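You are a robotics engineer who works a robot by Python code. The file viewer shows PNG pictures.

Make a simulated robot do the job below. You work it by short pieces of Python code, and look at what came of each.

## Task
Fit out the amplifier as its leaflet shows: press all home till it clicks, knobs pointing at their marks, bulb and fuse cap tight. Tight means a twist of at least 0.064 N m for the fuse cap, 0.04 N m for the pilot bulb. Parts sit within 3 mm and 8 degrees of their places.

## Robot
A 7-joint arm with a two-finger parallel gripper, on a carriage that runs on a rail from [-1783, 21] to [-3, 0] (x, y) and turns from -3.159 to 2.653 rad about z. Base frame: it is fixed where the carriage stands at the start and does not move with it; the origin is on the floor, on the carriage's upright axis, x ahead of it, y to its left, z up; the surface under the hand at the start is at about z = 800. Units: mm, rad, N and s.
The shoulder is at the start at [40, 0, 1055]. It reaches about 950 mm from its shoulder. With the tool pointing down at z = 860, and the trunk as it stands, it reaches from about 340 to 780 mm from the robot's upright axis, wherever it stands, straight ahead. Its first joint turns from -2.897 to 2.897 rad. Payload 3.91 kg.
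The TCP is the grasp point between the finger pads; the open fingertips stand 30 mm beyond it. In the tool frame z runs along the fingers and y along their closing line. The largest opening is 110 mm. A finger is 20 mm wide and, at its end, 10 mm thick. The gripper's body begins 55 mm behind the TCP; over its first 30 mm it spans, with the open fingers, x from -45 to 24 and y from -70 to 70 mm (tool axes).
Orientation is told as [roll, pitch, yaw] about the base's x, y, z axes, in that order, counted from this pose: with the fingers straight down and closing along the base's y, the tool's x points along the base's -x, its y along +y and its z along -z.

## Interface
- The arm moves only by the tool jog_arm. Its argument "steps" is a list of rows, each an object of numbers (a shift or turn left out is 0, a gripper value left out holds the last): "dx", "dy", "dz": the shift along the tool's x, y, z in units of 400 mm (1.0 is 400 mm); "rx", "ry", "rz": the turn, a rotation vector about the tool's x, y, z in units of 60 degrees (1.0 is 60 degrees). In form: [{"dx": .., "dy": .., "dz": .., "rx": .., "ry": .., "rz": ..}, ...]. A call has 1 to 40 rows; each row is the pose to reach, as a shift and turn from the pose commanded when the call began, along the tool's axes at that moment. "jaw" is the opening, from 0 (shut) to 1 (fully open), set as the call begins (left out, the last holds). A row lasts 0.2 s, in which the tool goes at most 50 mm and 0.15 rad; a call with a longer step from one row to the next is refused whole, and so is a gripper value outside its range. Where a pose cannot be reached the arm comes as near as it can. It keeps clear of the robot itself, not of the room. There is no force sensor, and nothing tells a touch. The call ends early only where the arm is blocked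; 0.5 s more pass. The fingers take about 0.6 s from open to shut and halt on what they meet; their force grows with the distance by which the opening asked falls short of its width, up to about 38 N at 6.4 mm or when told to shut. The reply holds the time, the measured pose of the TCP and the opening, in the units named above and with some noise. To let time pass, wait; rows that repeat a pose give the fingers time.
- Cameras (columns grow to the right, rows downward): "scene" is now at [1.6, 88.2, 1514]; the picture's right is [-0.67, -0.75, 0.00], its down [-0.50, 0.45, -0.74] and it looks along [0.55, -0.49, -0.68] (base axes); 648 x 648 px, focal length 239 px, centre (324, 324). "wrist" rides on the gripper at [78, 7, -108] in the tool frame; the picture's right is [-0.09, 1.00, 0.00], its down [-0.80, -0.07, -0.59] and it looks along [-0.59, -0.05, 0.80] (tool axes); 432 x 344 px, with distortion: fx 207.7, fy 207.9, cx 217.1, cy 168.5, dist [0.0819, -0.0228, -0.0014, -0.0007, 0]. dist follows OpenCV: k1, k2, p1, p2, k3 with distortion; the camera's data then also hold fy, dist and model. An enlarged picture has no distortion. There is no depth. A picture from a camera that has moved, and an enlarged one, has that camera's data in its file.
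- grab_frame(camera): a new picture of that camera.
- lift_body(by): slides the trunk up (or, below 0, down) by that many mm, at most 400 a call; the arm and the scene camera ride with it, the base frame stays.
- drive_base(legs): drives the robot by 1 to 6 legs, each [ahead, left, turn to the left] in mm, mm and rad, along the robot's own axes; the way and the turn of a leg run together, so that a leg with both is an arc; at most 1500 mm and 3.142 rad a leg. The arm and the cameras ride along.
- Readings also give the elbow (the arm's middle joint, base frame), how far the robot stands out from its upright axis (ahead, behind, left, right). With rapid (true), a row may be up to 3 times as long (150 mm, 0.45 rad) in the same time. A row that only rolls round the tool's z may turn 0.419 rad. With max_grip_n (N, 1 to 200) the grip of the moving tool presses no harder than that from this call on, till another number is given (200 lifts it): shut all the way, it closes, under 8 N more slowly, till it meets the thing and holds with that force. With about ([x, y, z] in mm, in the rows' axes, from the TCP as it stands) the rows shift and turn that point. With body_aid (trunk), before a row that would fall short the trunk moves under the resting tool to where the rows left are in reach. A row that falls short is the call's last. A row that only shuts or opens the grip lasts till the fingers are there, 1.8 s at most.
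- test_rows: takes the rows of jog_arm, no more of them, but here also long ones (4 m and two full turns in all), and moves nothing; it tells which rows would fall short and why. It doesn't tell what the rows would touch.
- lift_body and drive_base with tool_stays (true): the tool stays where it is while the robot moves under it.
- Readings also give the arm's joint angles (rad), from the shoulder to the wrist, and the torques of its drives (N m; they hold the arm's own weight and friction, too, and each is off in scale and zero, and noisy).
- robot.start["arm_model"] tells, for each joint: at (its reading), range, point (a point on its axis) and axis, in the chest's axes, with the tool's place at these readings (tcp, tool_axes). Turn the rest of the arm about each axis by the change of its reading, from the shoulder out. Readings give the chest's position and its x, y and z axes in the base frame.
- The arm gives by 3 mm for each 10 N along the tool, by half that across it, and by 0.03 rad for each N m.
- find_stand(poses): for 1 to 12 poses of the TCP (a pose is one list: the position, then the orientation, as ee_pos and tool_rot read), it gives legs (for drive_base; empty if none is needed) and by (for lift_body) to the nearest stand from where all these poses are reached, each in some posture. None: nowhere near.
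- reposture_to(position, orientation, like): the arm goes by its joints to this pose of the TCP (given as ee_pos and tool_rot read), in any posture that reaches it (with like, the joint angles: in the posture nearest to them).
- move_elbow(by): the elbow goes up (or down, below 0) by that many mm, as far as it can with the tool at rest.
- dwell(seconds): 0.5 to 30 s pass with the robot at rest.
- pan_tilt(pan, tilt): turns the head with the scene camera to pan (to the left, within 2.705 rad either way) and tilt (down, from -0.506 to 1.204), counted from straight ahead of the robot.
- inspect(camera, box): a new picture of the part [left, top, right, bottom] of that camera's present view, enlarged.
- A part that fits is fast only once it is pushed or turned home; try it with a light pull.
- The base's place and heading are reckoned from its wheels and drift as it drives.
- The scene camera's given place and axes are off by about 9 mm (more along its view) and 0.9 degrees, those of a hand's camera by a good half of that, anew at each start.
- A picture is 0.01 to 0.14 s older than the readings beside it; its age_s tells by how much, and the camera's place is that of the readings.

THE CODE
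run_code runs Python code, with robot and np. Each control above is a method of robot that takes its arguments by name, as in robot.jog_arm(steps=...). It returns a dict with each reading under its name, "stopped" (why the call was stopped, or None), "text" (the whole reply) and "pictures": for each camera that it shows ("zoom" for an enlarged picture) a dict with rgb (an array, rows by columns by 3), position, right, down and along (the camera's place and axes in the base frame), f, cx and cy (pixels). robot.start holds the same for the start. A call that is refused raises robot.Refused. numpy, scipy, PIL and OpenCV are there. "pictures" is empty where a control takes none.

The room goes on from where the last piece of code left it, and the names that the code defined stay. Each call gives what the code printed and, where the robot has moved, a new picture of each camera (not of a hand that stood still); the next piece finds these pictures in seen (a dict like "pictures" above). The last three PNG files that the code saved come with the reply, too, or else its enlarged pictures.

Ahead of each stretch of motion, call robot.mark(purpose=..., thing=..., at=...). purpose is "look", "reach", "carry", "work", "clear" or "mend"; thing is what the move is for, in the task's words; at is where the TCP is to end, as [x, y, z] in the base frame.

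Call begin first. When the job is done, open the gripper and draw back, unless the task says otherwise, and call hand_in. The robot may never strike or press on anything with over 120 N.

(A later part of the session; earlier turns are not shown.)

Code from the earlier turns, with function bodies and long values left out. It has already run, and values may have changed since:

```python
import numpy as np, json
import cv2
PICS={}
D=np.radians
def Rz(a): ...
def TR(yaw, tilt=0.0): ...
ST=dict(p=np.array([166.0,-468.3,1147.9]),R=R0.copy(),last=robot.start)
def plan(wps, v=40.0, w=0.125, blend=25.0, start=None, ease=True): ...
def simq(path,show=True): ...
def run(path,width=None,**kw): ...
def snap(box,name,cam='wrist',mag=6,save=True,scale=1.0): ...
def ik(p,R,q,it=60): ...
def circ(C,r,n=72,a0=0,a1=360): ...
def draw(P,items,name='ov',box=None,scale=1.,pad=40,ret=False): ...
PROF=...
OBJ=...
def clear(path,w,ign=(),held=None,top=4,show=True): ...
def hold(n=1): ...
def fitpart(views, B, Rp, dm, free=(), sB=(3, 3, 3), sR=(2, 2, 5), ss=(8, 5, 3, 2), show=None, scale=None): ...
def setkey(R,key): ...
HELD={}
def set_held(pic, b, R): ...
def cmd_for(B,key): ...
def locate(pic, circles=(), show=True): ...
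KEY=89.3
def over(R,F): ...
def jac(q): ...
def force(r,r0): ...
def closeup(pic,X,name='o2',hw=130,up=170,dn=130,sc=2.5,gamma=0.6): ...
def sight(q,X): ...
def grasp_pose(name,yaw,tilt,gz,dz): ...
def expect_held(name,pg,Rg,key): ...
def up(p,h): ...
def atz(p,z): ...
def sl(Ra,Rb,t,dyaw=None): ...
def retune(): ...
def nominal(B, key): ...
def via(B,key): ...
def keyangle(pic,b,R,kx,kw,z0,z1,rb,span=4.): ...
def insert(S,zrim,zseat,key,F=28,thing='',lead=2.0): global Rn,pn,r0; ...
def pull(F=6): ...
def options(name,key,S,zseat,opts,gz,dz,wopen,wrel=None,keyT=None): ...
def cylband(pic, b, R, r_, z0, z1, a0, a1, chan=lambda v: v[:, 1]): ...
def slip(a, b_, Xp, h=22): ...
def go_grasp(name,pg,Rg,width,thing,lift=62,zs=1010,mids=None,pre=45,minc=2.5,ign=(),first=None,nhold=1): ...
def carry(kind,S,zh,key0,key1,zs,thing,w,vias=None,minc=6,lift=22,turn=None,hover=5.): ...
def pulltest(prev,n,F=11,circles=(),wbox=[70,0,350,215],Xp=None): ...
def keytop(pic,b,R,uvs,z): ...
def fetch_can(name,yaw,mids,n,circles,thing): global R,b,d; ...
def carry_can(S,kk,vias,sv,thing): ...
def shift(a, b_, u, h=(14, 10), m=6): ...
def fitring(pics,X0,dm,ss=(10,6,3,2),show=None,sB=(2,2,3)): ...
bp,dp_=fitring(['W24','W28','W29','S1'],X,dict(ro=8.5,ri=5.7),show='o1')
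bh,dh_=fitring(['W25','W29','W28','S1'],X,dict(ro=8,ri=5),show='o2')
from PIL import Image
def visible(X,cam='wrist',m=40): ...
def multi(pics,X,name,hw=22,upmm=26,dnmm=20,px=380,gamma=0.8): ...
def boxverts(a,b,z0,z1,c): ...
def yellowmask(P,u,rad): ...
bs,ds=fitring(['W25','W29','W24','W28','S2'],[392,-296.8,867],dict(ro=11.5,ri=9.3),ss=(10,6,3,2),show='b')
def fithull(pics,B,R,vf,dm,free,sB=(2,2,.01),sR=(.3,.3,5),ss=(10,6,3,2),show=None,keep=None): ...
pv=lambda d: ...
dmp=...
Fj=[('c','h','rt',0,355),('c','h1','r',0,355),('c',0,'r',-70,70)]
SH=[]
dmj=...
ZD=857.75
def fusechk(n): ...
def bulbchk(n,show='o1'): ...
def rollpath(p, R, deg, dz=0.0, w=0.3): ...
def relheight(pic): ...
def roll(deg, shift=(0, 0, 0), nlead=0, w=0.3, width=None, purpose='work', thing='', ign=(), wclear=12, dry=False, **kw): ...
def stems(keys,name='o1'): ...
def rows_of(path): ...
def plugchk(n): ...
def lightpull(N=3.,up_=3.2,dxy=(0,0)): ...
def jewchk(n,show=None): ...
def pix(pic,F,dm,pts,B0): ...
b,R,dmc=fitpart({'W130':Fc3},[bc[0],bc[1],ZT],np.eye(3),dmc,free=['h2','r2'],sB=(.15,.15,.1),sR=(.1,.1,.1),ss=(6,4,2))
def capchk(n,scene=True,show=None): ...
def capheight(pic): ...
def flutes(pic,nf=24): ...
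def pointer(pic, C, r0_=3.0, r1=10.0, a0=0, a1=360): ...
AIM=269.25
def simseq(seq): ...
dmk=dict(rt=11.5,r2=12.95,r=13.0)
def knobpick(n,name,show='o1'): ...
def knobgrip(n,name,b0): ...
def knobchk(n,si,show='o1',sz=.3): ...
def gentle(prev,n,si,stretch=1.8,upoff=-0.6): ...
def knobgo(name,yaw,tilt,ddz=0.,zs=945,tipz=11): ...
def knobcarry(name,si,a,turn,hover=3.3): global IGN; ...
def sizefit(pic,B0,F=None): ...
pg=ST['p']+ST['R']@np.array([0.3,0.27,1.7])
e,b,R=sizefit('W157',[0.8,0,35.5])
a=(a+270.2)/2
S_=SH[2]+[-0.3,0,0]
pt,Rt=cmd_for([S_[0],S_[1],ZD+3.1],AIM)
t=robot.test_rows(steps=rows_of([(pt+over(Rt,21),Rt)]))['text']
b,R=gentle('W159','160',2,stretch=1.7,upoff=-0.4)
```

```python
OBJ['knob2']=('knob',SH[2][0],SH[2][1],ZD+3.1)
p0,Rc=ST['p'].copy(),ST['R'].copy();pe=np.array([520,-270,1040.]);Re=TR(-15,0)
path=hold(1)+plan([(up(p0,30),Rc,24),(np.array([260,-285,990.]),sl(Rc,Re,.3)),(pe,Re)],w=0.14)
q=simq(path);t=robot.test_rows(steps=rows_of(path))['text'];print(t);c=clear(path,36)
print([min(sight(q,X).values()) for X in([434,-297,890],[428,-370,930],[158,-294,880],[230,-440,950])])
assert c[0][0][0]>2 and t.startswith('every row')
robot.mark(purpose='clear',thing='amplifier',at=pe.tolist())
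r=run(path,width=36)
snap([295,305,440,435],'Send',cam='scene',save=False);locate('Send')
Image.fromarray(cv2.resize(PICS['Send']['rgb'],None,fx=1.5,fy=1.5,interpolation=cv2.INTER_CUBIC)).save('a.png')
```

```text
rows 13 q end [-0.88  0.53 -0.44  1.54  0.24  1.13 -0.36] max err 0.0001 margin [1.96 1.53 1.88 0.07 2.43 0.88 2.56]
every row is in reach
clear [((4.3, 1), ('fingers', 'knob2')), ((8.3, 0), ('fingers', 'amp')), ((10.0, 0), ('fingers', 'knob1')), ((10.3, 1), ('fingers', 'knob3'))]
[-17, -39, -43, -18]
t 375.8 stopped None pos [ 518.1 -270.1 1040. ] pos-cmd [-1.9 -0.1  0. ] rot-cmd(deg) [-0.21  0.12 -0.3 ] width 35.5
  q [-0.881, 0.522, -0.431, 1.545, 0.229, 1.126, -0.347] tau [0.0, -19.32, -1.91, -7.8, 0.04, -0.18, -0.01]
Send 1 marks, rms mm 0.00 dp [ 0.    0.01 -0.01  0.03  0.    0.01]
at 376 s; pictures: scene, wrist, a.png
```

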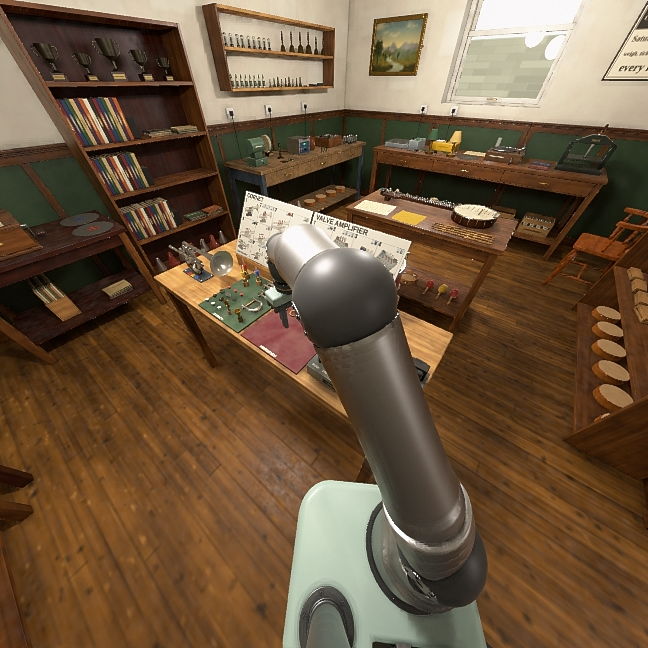

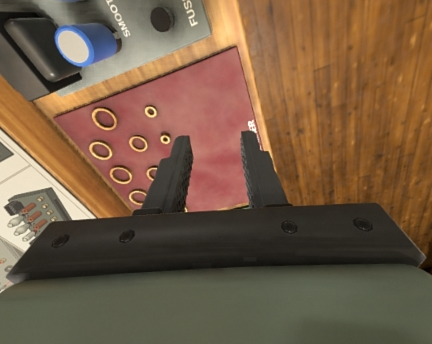

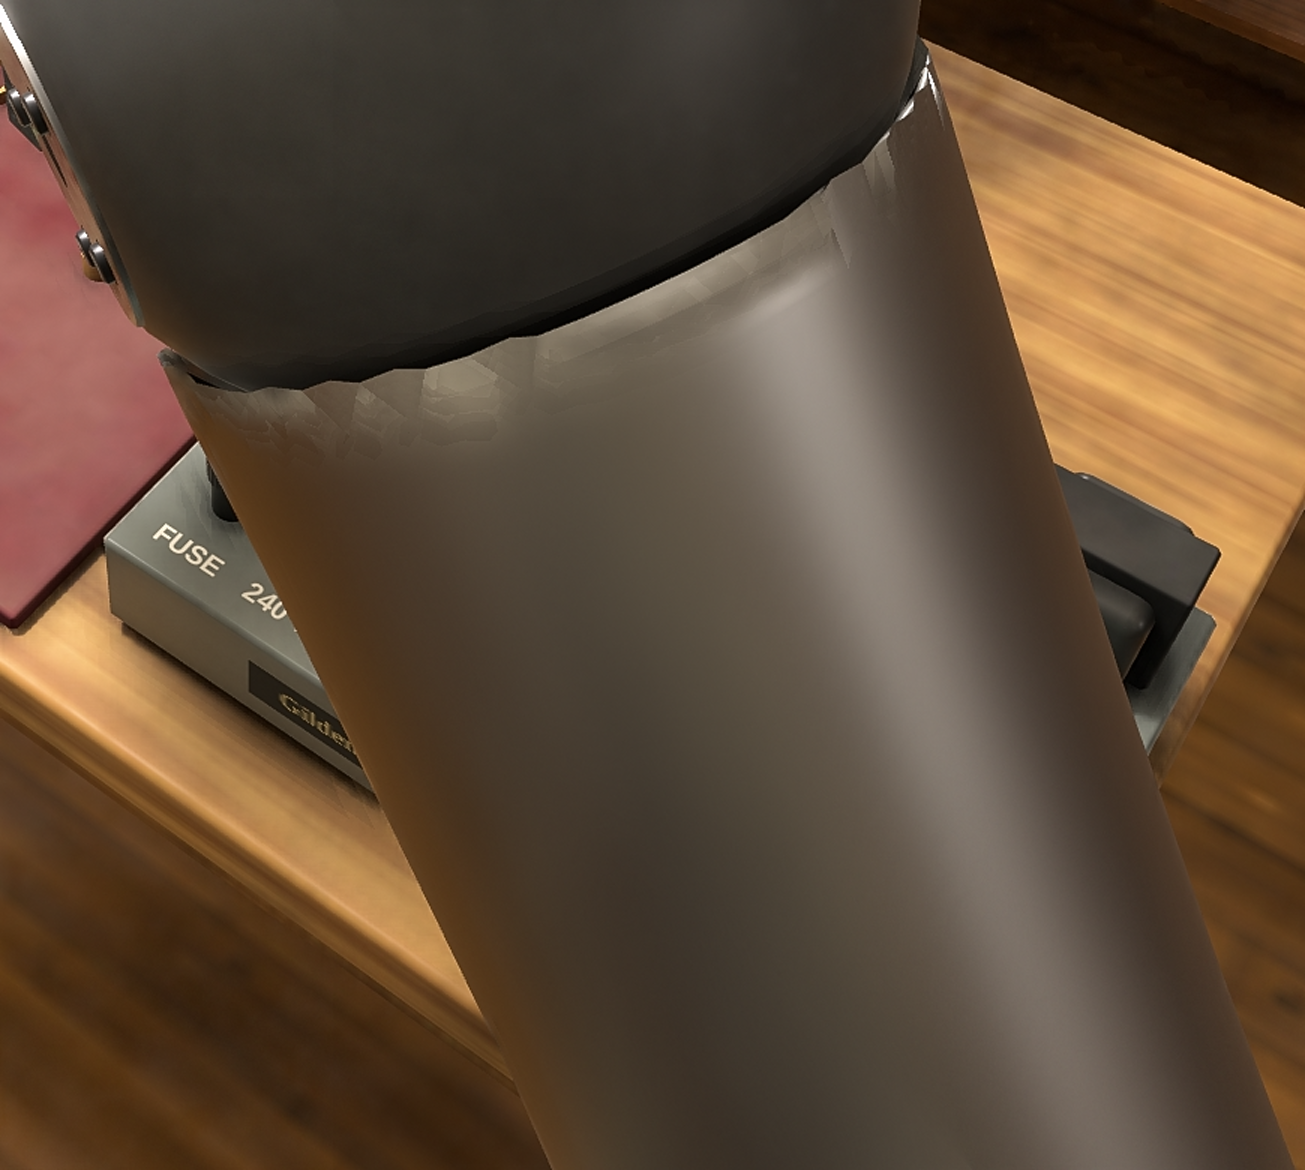

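```python
T_=[[434,-297,890],[428,-370,930],[378,-370,930],[347,-440,945],[289,-440,960],[230,-440,960],[158,-294,880],[352,-296,888],[308,-368,917]]
res=[]
for d in[(0,100,0),(0,150,0),(0,200,0),(60,120,0),(80,160,-40),(100,100,-60),(0,150,-60),(60,200,-60),(120,140,-80),(0,250,0)]:
    path=plan([(ST['p']+d,ST['R'])]);q=simq(path,show=False);print(d,[min(sight(q,X).values()) for X in T_])
Image.new('RGB',(8,8)).save('x.png')
```

```text
(0, 100, 0) [-30, -47, -53, -42, -31, -20, -41, -41, -50]
(0, 150, 0) [-38, -53, -52, -39, -29, -19, -38, -47, -47]
(0, 200, 0) [-46, -46, -48, -33, -26, -17, -35, -55, -42]
(60, 120, 0) [-53, -32, -25, -3, 9, 20, -13, -44, -16]
(80, 160, -40) [-30, -5, 1, 24, 36, 46, 6, -21, 9]
(100, 100, -60) [-35, -6, 2, 29, 42, 53, 8, -24, 11]
(0, 150, -60) [-52, -42, -35, -17, -7, 3, -22, -52, -27]
(60, 200, -60) [-23, 0, 5, 27, 37, 46, 9, -15, 12]
(120, 140, -80) [-14, 16, 23, 51, 63, 73, 22, -5, 31]
(0, 250, 0) [-47, -36, -37, -24, -19, -12, -29, -51, -34]
at 376 s; pictures: x.png
```

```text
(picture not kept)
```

```python
best=[]
for dx in(60,100,140,180,210):
    for dy in(0,60,120,180,240):
        for dz in(-40,-80,-110):
            path=plan([(ST['p']+[dx,dy,dz],ST['R'])]);q=np.array(ST['last']['joint angles']);E=0
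            for p,R in path: q,e=ik(p,R,q);E=max(E,e)
            s=min(min(sight(q,X).values()) for X in T_)
            if s>3 and E<1e-3 and q[3]>0.7: best.append((round(float(np.linalg.norm([dx,dy,dz]))),(dx,dy,dz),s,round(q[3],2)))
print(sorted(best)[:8])
Image.new('RGB',(8,8)).save('x.png')
```

```text
[(242, (140, 180, -80), 4, np.float64(1.22)), (253, (140, 180, -110), 9, np.float64(1.24)), (258, (180, 180, -40), 11, np.float64(0.91)), (267, (180, 180, -80), 17, np.float64(0.97)), (272, (100, 240, -80), 8, np.float64(1.43)), (277, (180, 180, -110), 22, np.float64(1.0)), (281, (140, 240, -40), 15, np.float64(1.18)), (282, (100, 240, -110), 15, np.float64(1.45))]
at 376 s; pictures: x.png
```

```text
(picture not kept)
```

```python
pe=ST['p']+[160,185,-85];path=plan([(pe,ST['R'])]);simq(path);t=robot.test_rows(steps=rows_of(path))['text'];print(t);clear(path,36);assert t.startswith('every row')
robot.mark(purpose='look',thing='amplifier',at=pe.tolist())
r=run(path)
snap([295,305,440,435],'Send',cam='scene',save=False);locate('Send')
Image.fromarray(cv2.resize(PICS['Send']['rgb'],None,fx=1.5,fy=1.5,interpolation=cv2.INTER_CUBIC)).save('a.png')
P=PICS['Send']
for i in range(4):
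    b,R,d=fitpart({'Send':[('c',17.5,'r2',0,355),('c',0,'r',-60,60),('s',2,15,'r')]},SH[i]+[0,0,3.05],np.eye(3),dmk,sB=(.1,.1,3),sR=(.1,.1,.1),ss=(5,3,2));print('knob',i,b-SH[i],'pointer',pointer('Send',b+[0,0,19.1],a0=225,a1=315))
b,R,d=fitpart({'Send':Fj+[('s',2,25,'r')]},[bp[0],bp[1],ZD+.45],np.eye(3),dmj,sB=(.1,.1,3),sR=(.1,.1,.1),ss=(5,3,2));print('lens',b-[bp[0],bp[1],ZD])
b,R,d=fithull(['Send'],[bs[0],bs[1],ZD],Rz(D(KEY)),pv,dmp,[],sB=(.1,.1,3),sR=(.1,.1,3),ss=(5,3,2));print('plug',b-[bs[0],bs[1],ZD])
b,R,d=fitpart({'Send':[('c','h2','r2',80,280),('s',2,14,'r')]},bh+[0,0,.2],np.eye(3),dmc,sB=(.1,.1,3),sR=(.1,.1,.1),ss=(5,3,2));print('cap',b-bh)
items=[circ([o[1],o[2],o[3]+PROF[o[0]][-1][0]],PROF[o[0]][-1][1],24) for n,o in OBJ.items() if o[0] in('can','cap')]+[circ([o[1],o[2],o[3]+PROF[o[0]][-2][0]],PROF[o[0]][-2][1],24) for n,o in OBJ.items() if o[0] in('out','rect')]
draw(P,[np.vstack(items)],'b',scale=2,pad=40)
```

```text
rows 9 q end [-1.12  0.9  -0.35  1.11  0.29  1.18  0.03] max err 0.0000 margin [1.75 1.16 2.14 1.03 2.57 0.83 2.66]
every row is in reach
clear [((152.8, 5.5), ('fingers', 'table')), ((153.7, 5), ('fingers', 'mat')), ((154.5, 1.5), ('fingers', 'amp')), ((159.6, 0), ('fingers', 'plug'))]
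t 378.0 stopped None pos [678.3 -83.9 956.2] pos-cmd [-1.7  1.1  1.2] rot-cmd(deg) [-0.15  0.1   0.1 ] width 35.5
  q [-1.121, 0.899, -0.353, 1.108, 0.293, 1.182, 0.024] tau [0.24, -25.38, -1.97, -7.79, 0.03, -0.14, -0.11]
Send 15 marks, rms mm 0.02 dp [-0.07  0.05  0.06  0.03 -0.07  0.1 ] 
B [ 308.79 -295.73  861.  ] +- [0.07 0.09 0.21] axis lean(deg x,y) [0. 0.] +- [0.1 0.1] key 360.0 +-0.1 {}  Send med 0.15 in 0.94;
knob 0 [0.01 0.01 3.2 ] pointer 269.5
B [ 258.76 -295.08  861.06] +- [0.06 0.1  0.22] axis lean(deg x,y) [0.   0.01] +- [0.1 0.1] key 360.0 +-0.1 {}  Send med 0.15 in 0.94;
knob 1 [0.01 0.01 3.26] pointer 269.1
B [ 208.73 -294.43  861.06] +- [0.06 0.1  0.23] axis lean(deg x,y) [0.   0.01] +- [0.1 0.1] key 360.0 +-0.1 {}  Send med 0.17 in 0.93;
knob 2 [0.03 0.01 3.26] pointer 268.9
B [ 158.68 -293.82  861.  ] +- [0.06 0.1  0.23] axis lean(deg x,y) [0.01 0.  ] +- [0.1 0.1] key 360.0 +-0.1 {}  Send med 0.21 in 0.92;
knob 3 [0.05 0.   3.2 ] pointer 269.8
B [ 351.79 -296.28  858.12] +- [0.07 0.09 0.19] axis lean(deg x,y) [ 0.01 -0.01] +- [0.09 0.09] key 0.0 +-0.1 {}  Send med 0.15 in 0.92;
lens [-0.01 -0.01  0.37]
B [ 392.91 -296.75  857.2 ] +- [0.08 0.09 0.21] lean [0.03 0.02] key 89.4 +-1.0 {} [('Send', 0.13)]
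plug [ 0.08  0.06 -0.55]
B [ 433.81 -297.34  878.01] +- [0.08 0.09 0.23] axis lean(deg x,y) [0. 0.] +- [0.1 0.1] key 360.0 +-0.1 {}  Send med 0.11 in 1.00;
cap [-0.01 -0.01  0.19]
at 378 s; pictures: scene, wrist, a.png, b.png
```

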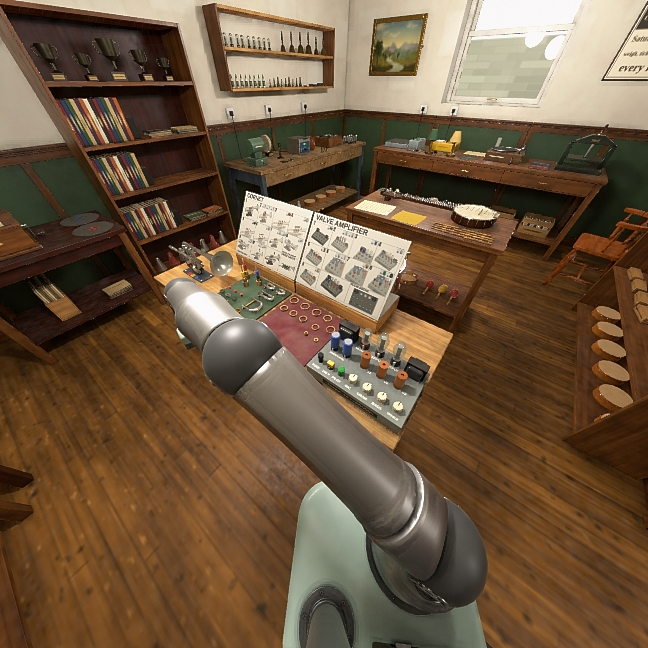

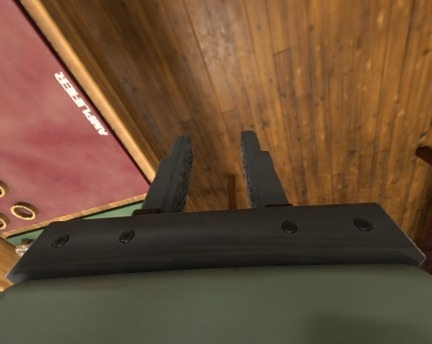

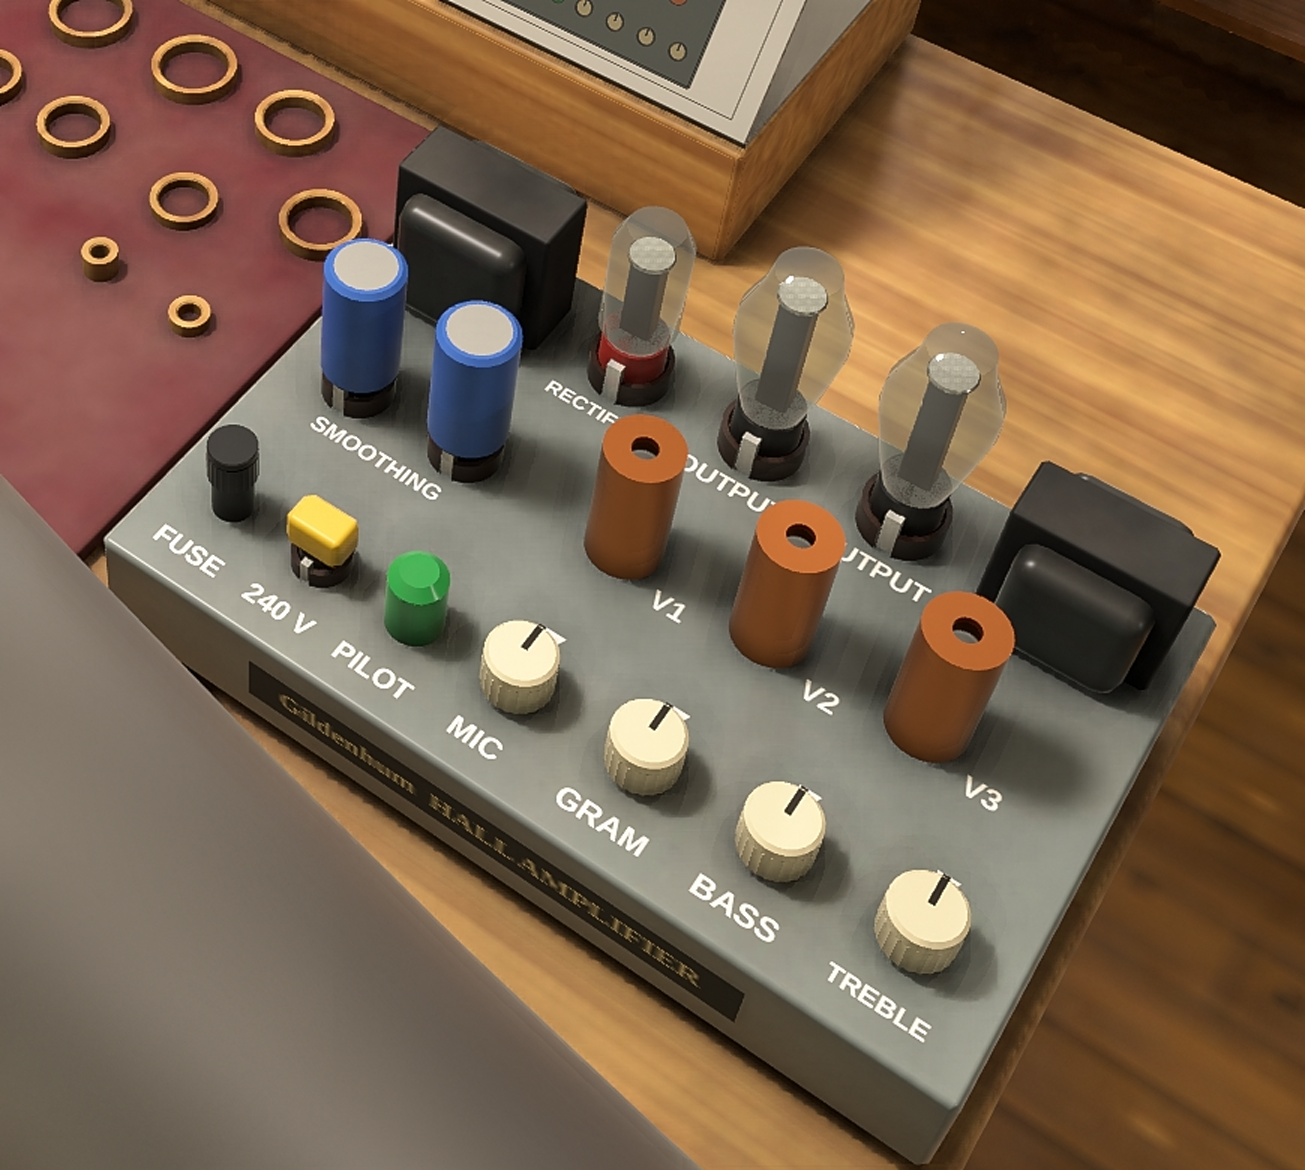

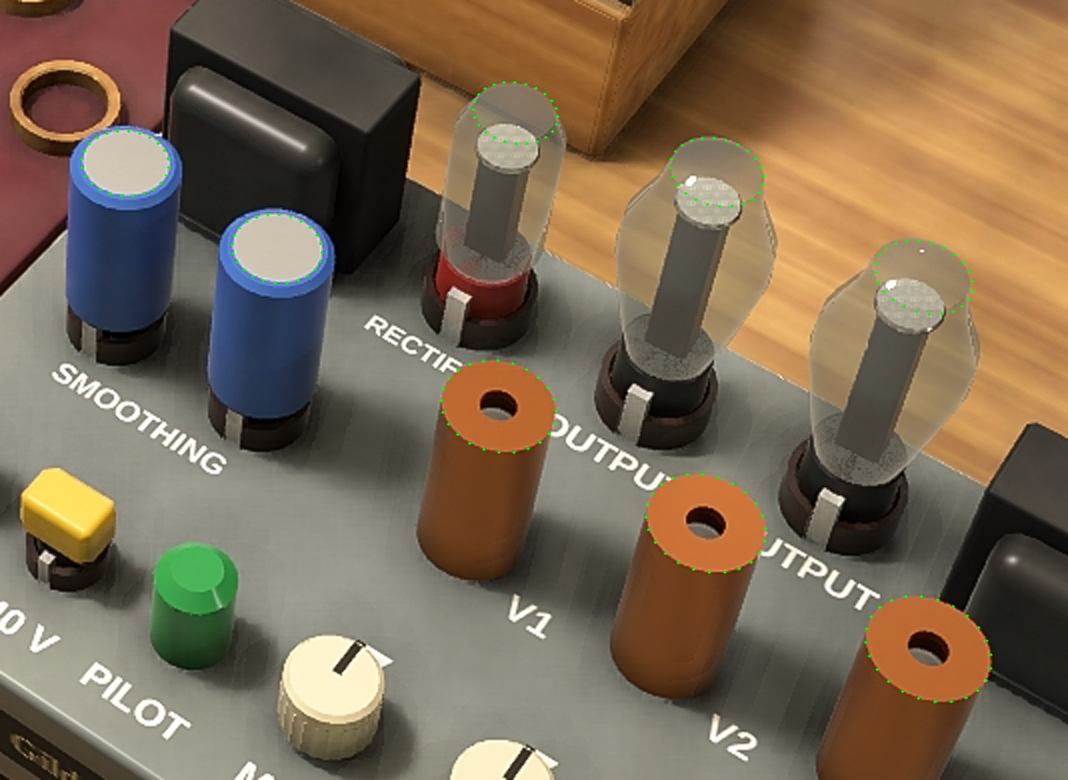

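Request:
hand_in()

```text
Handed in.
```

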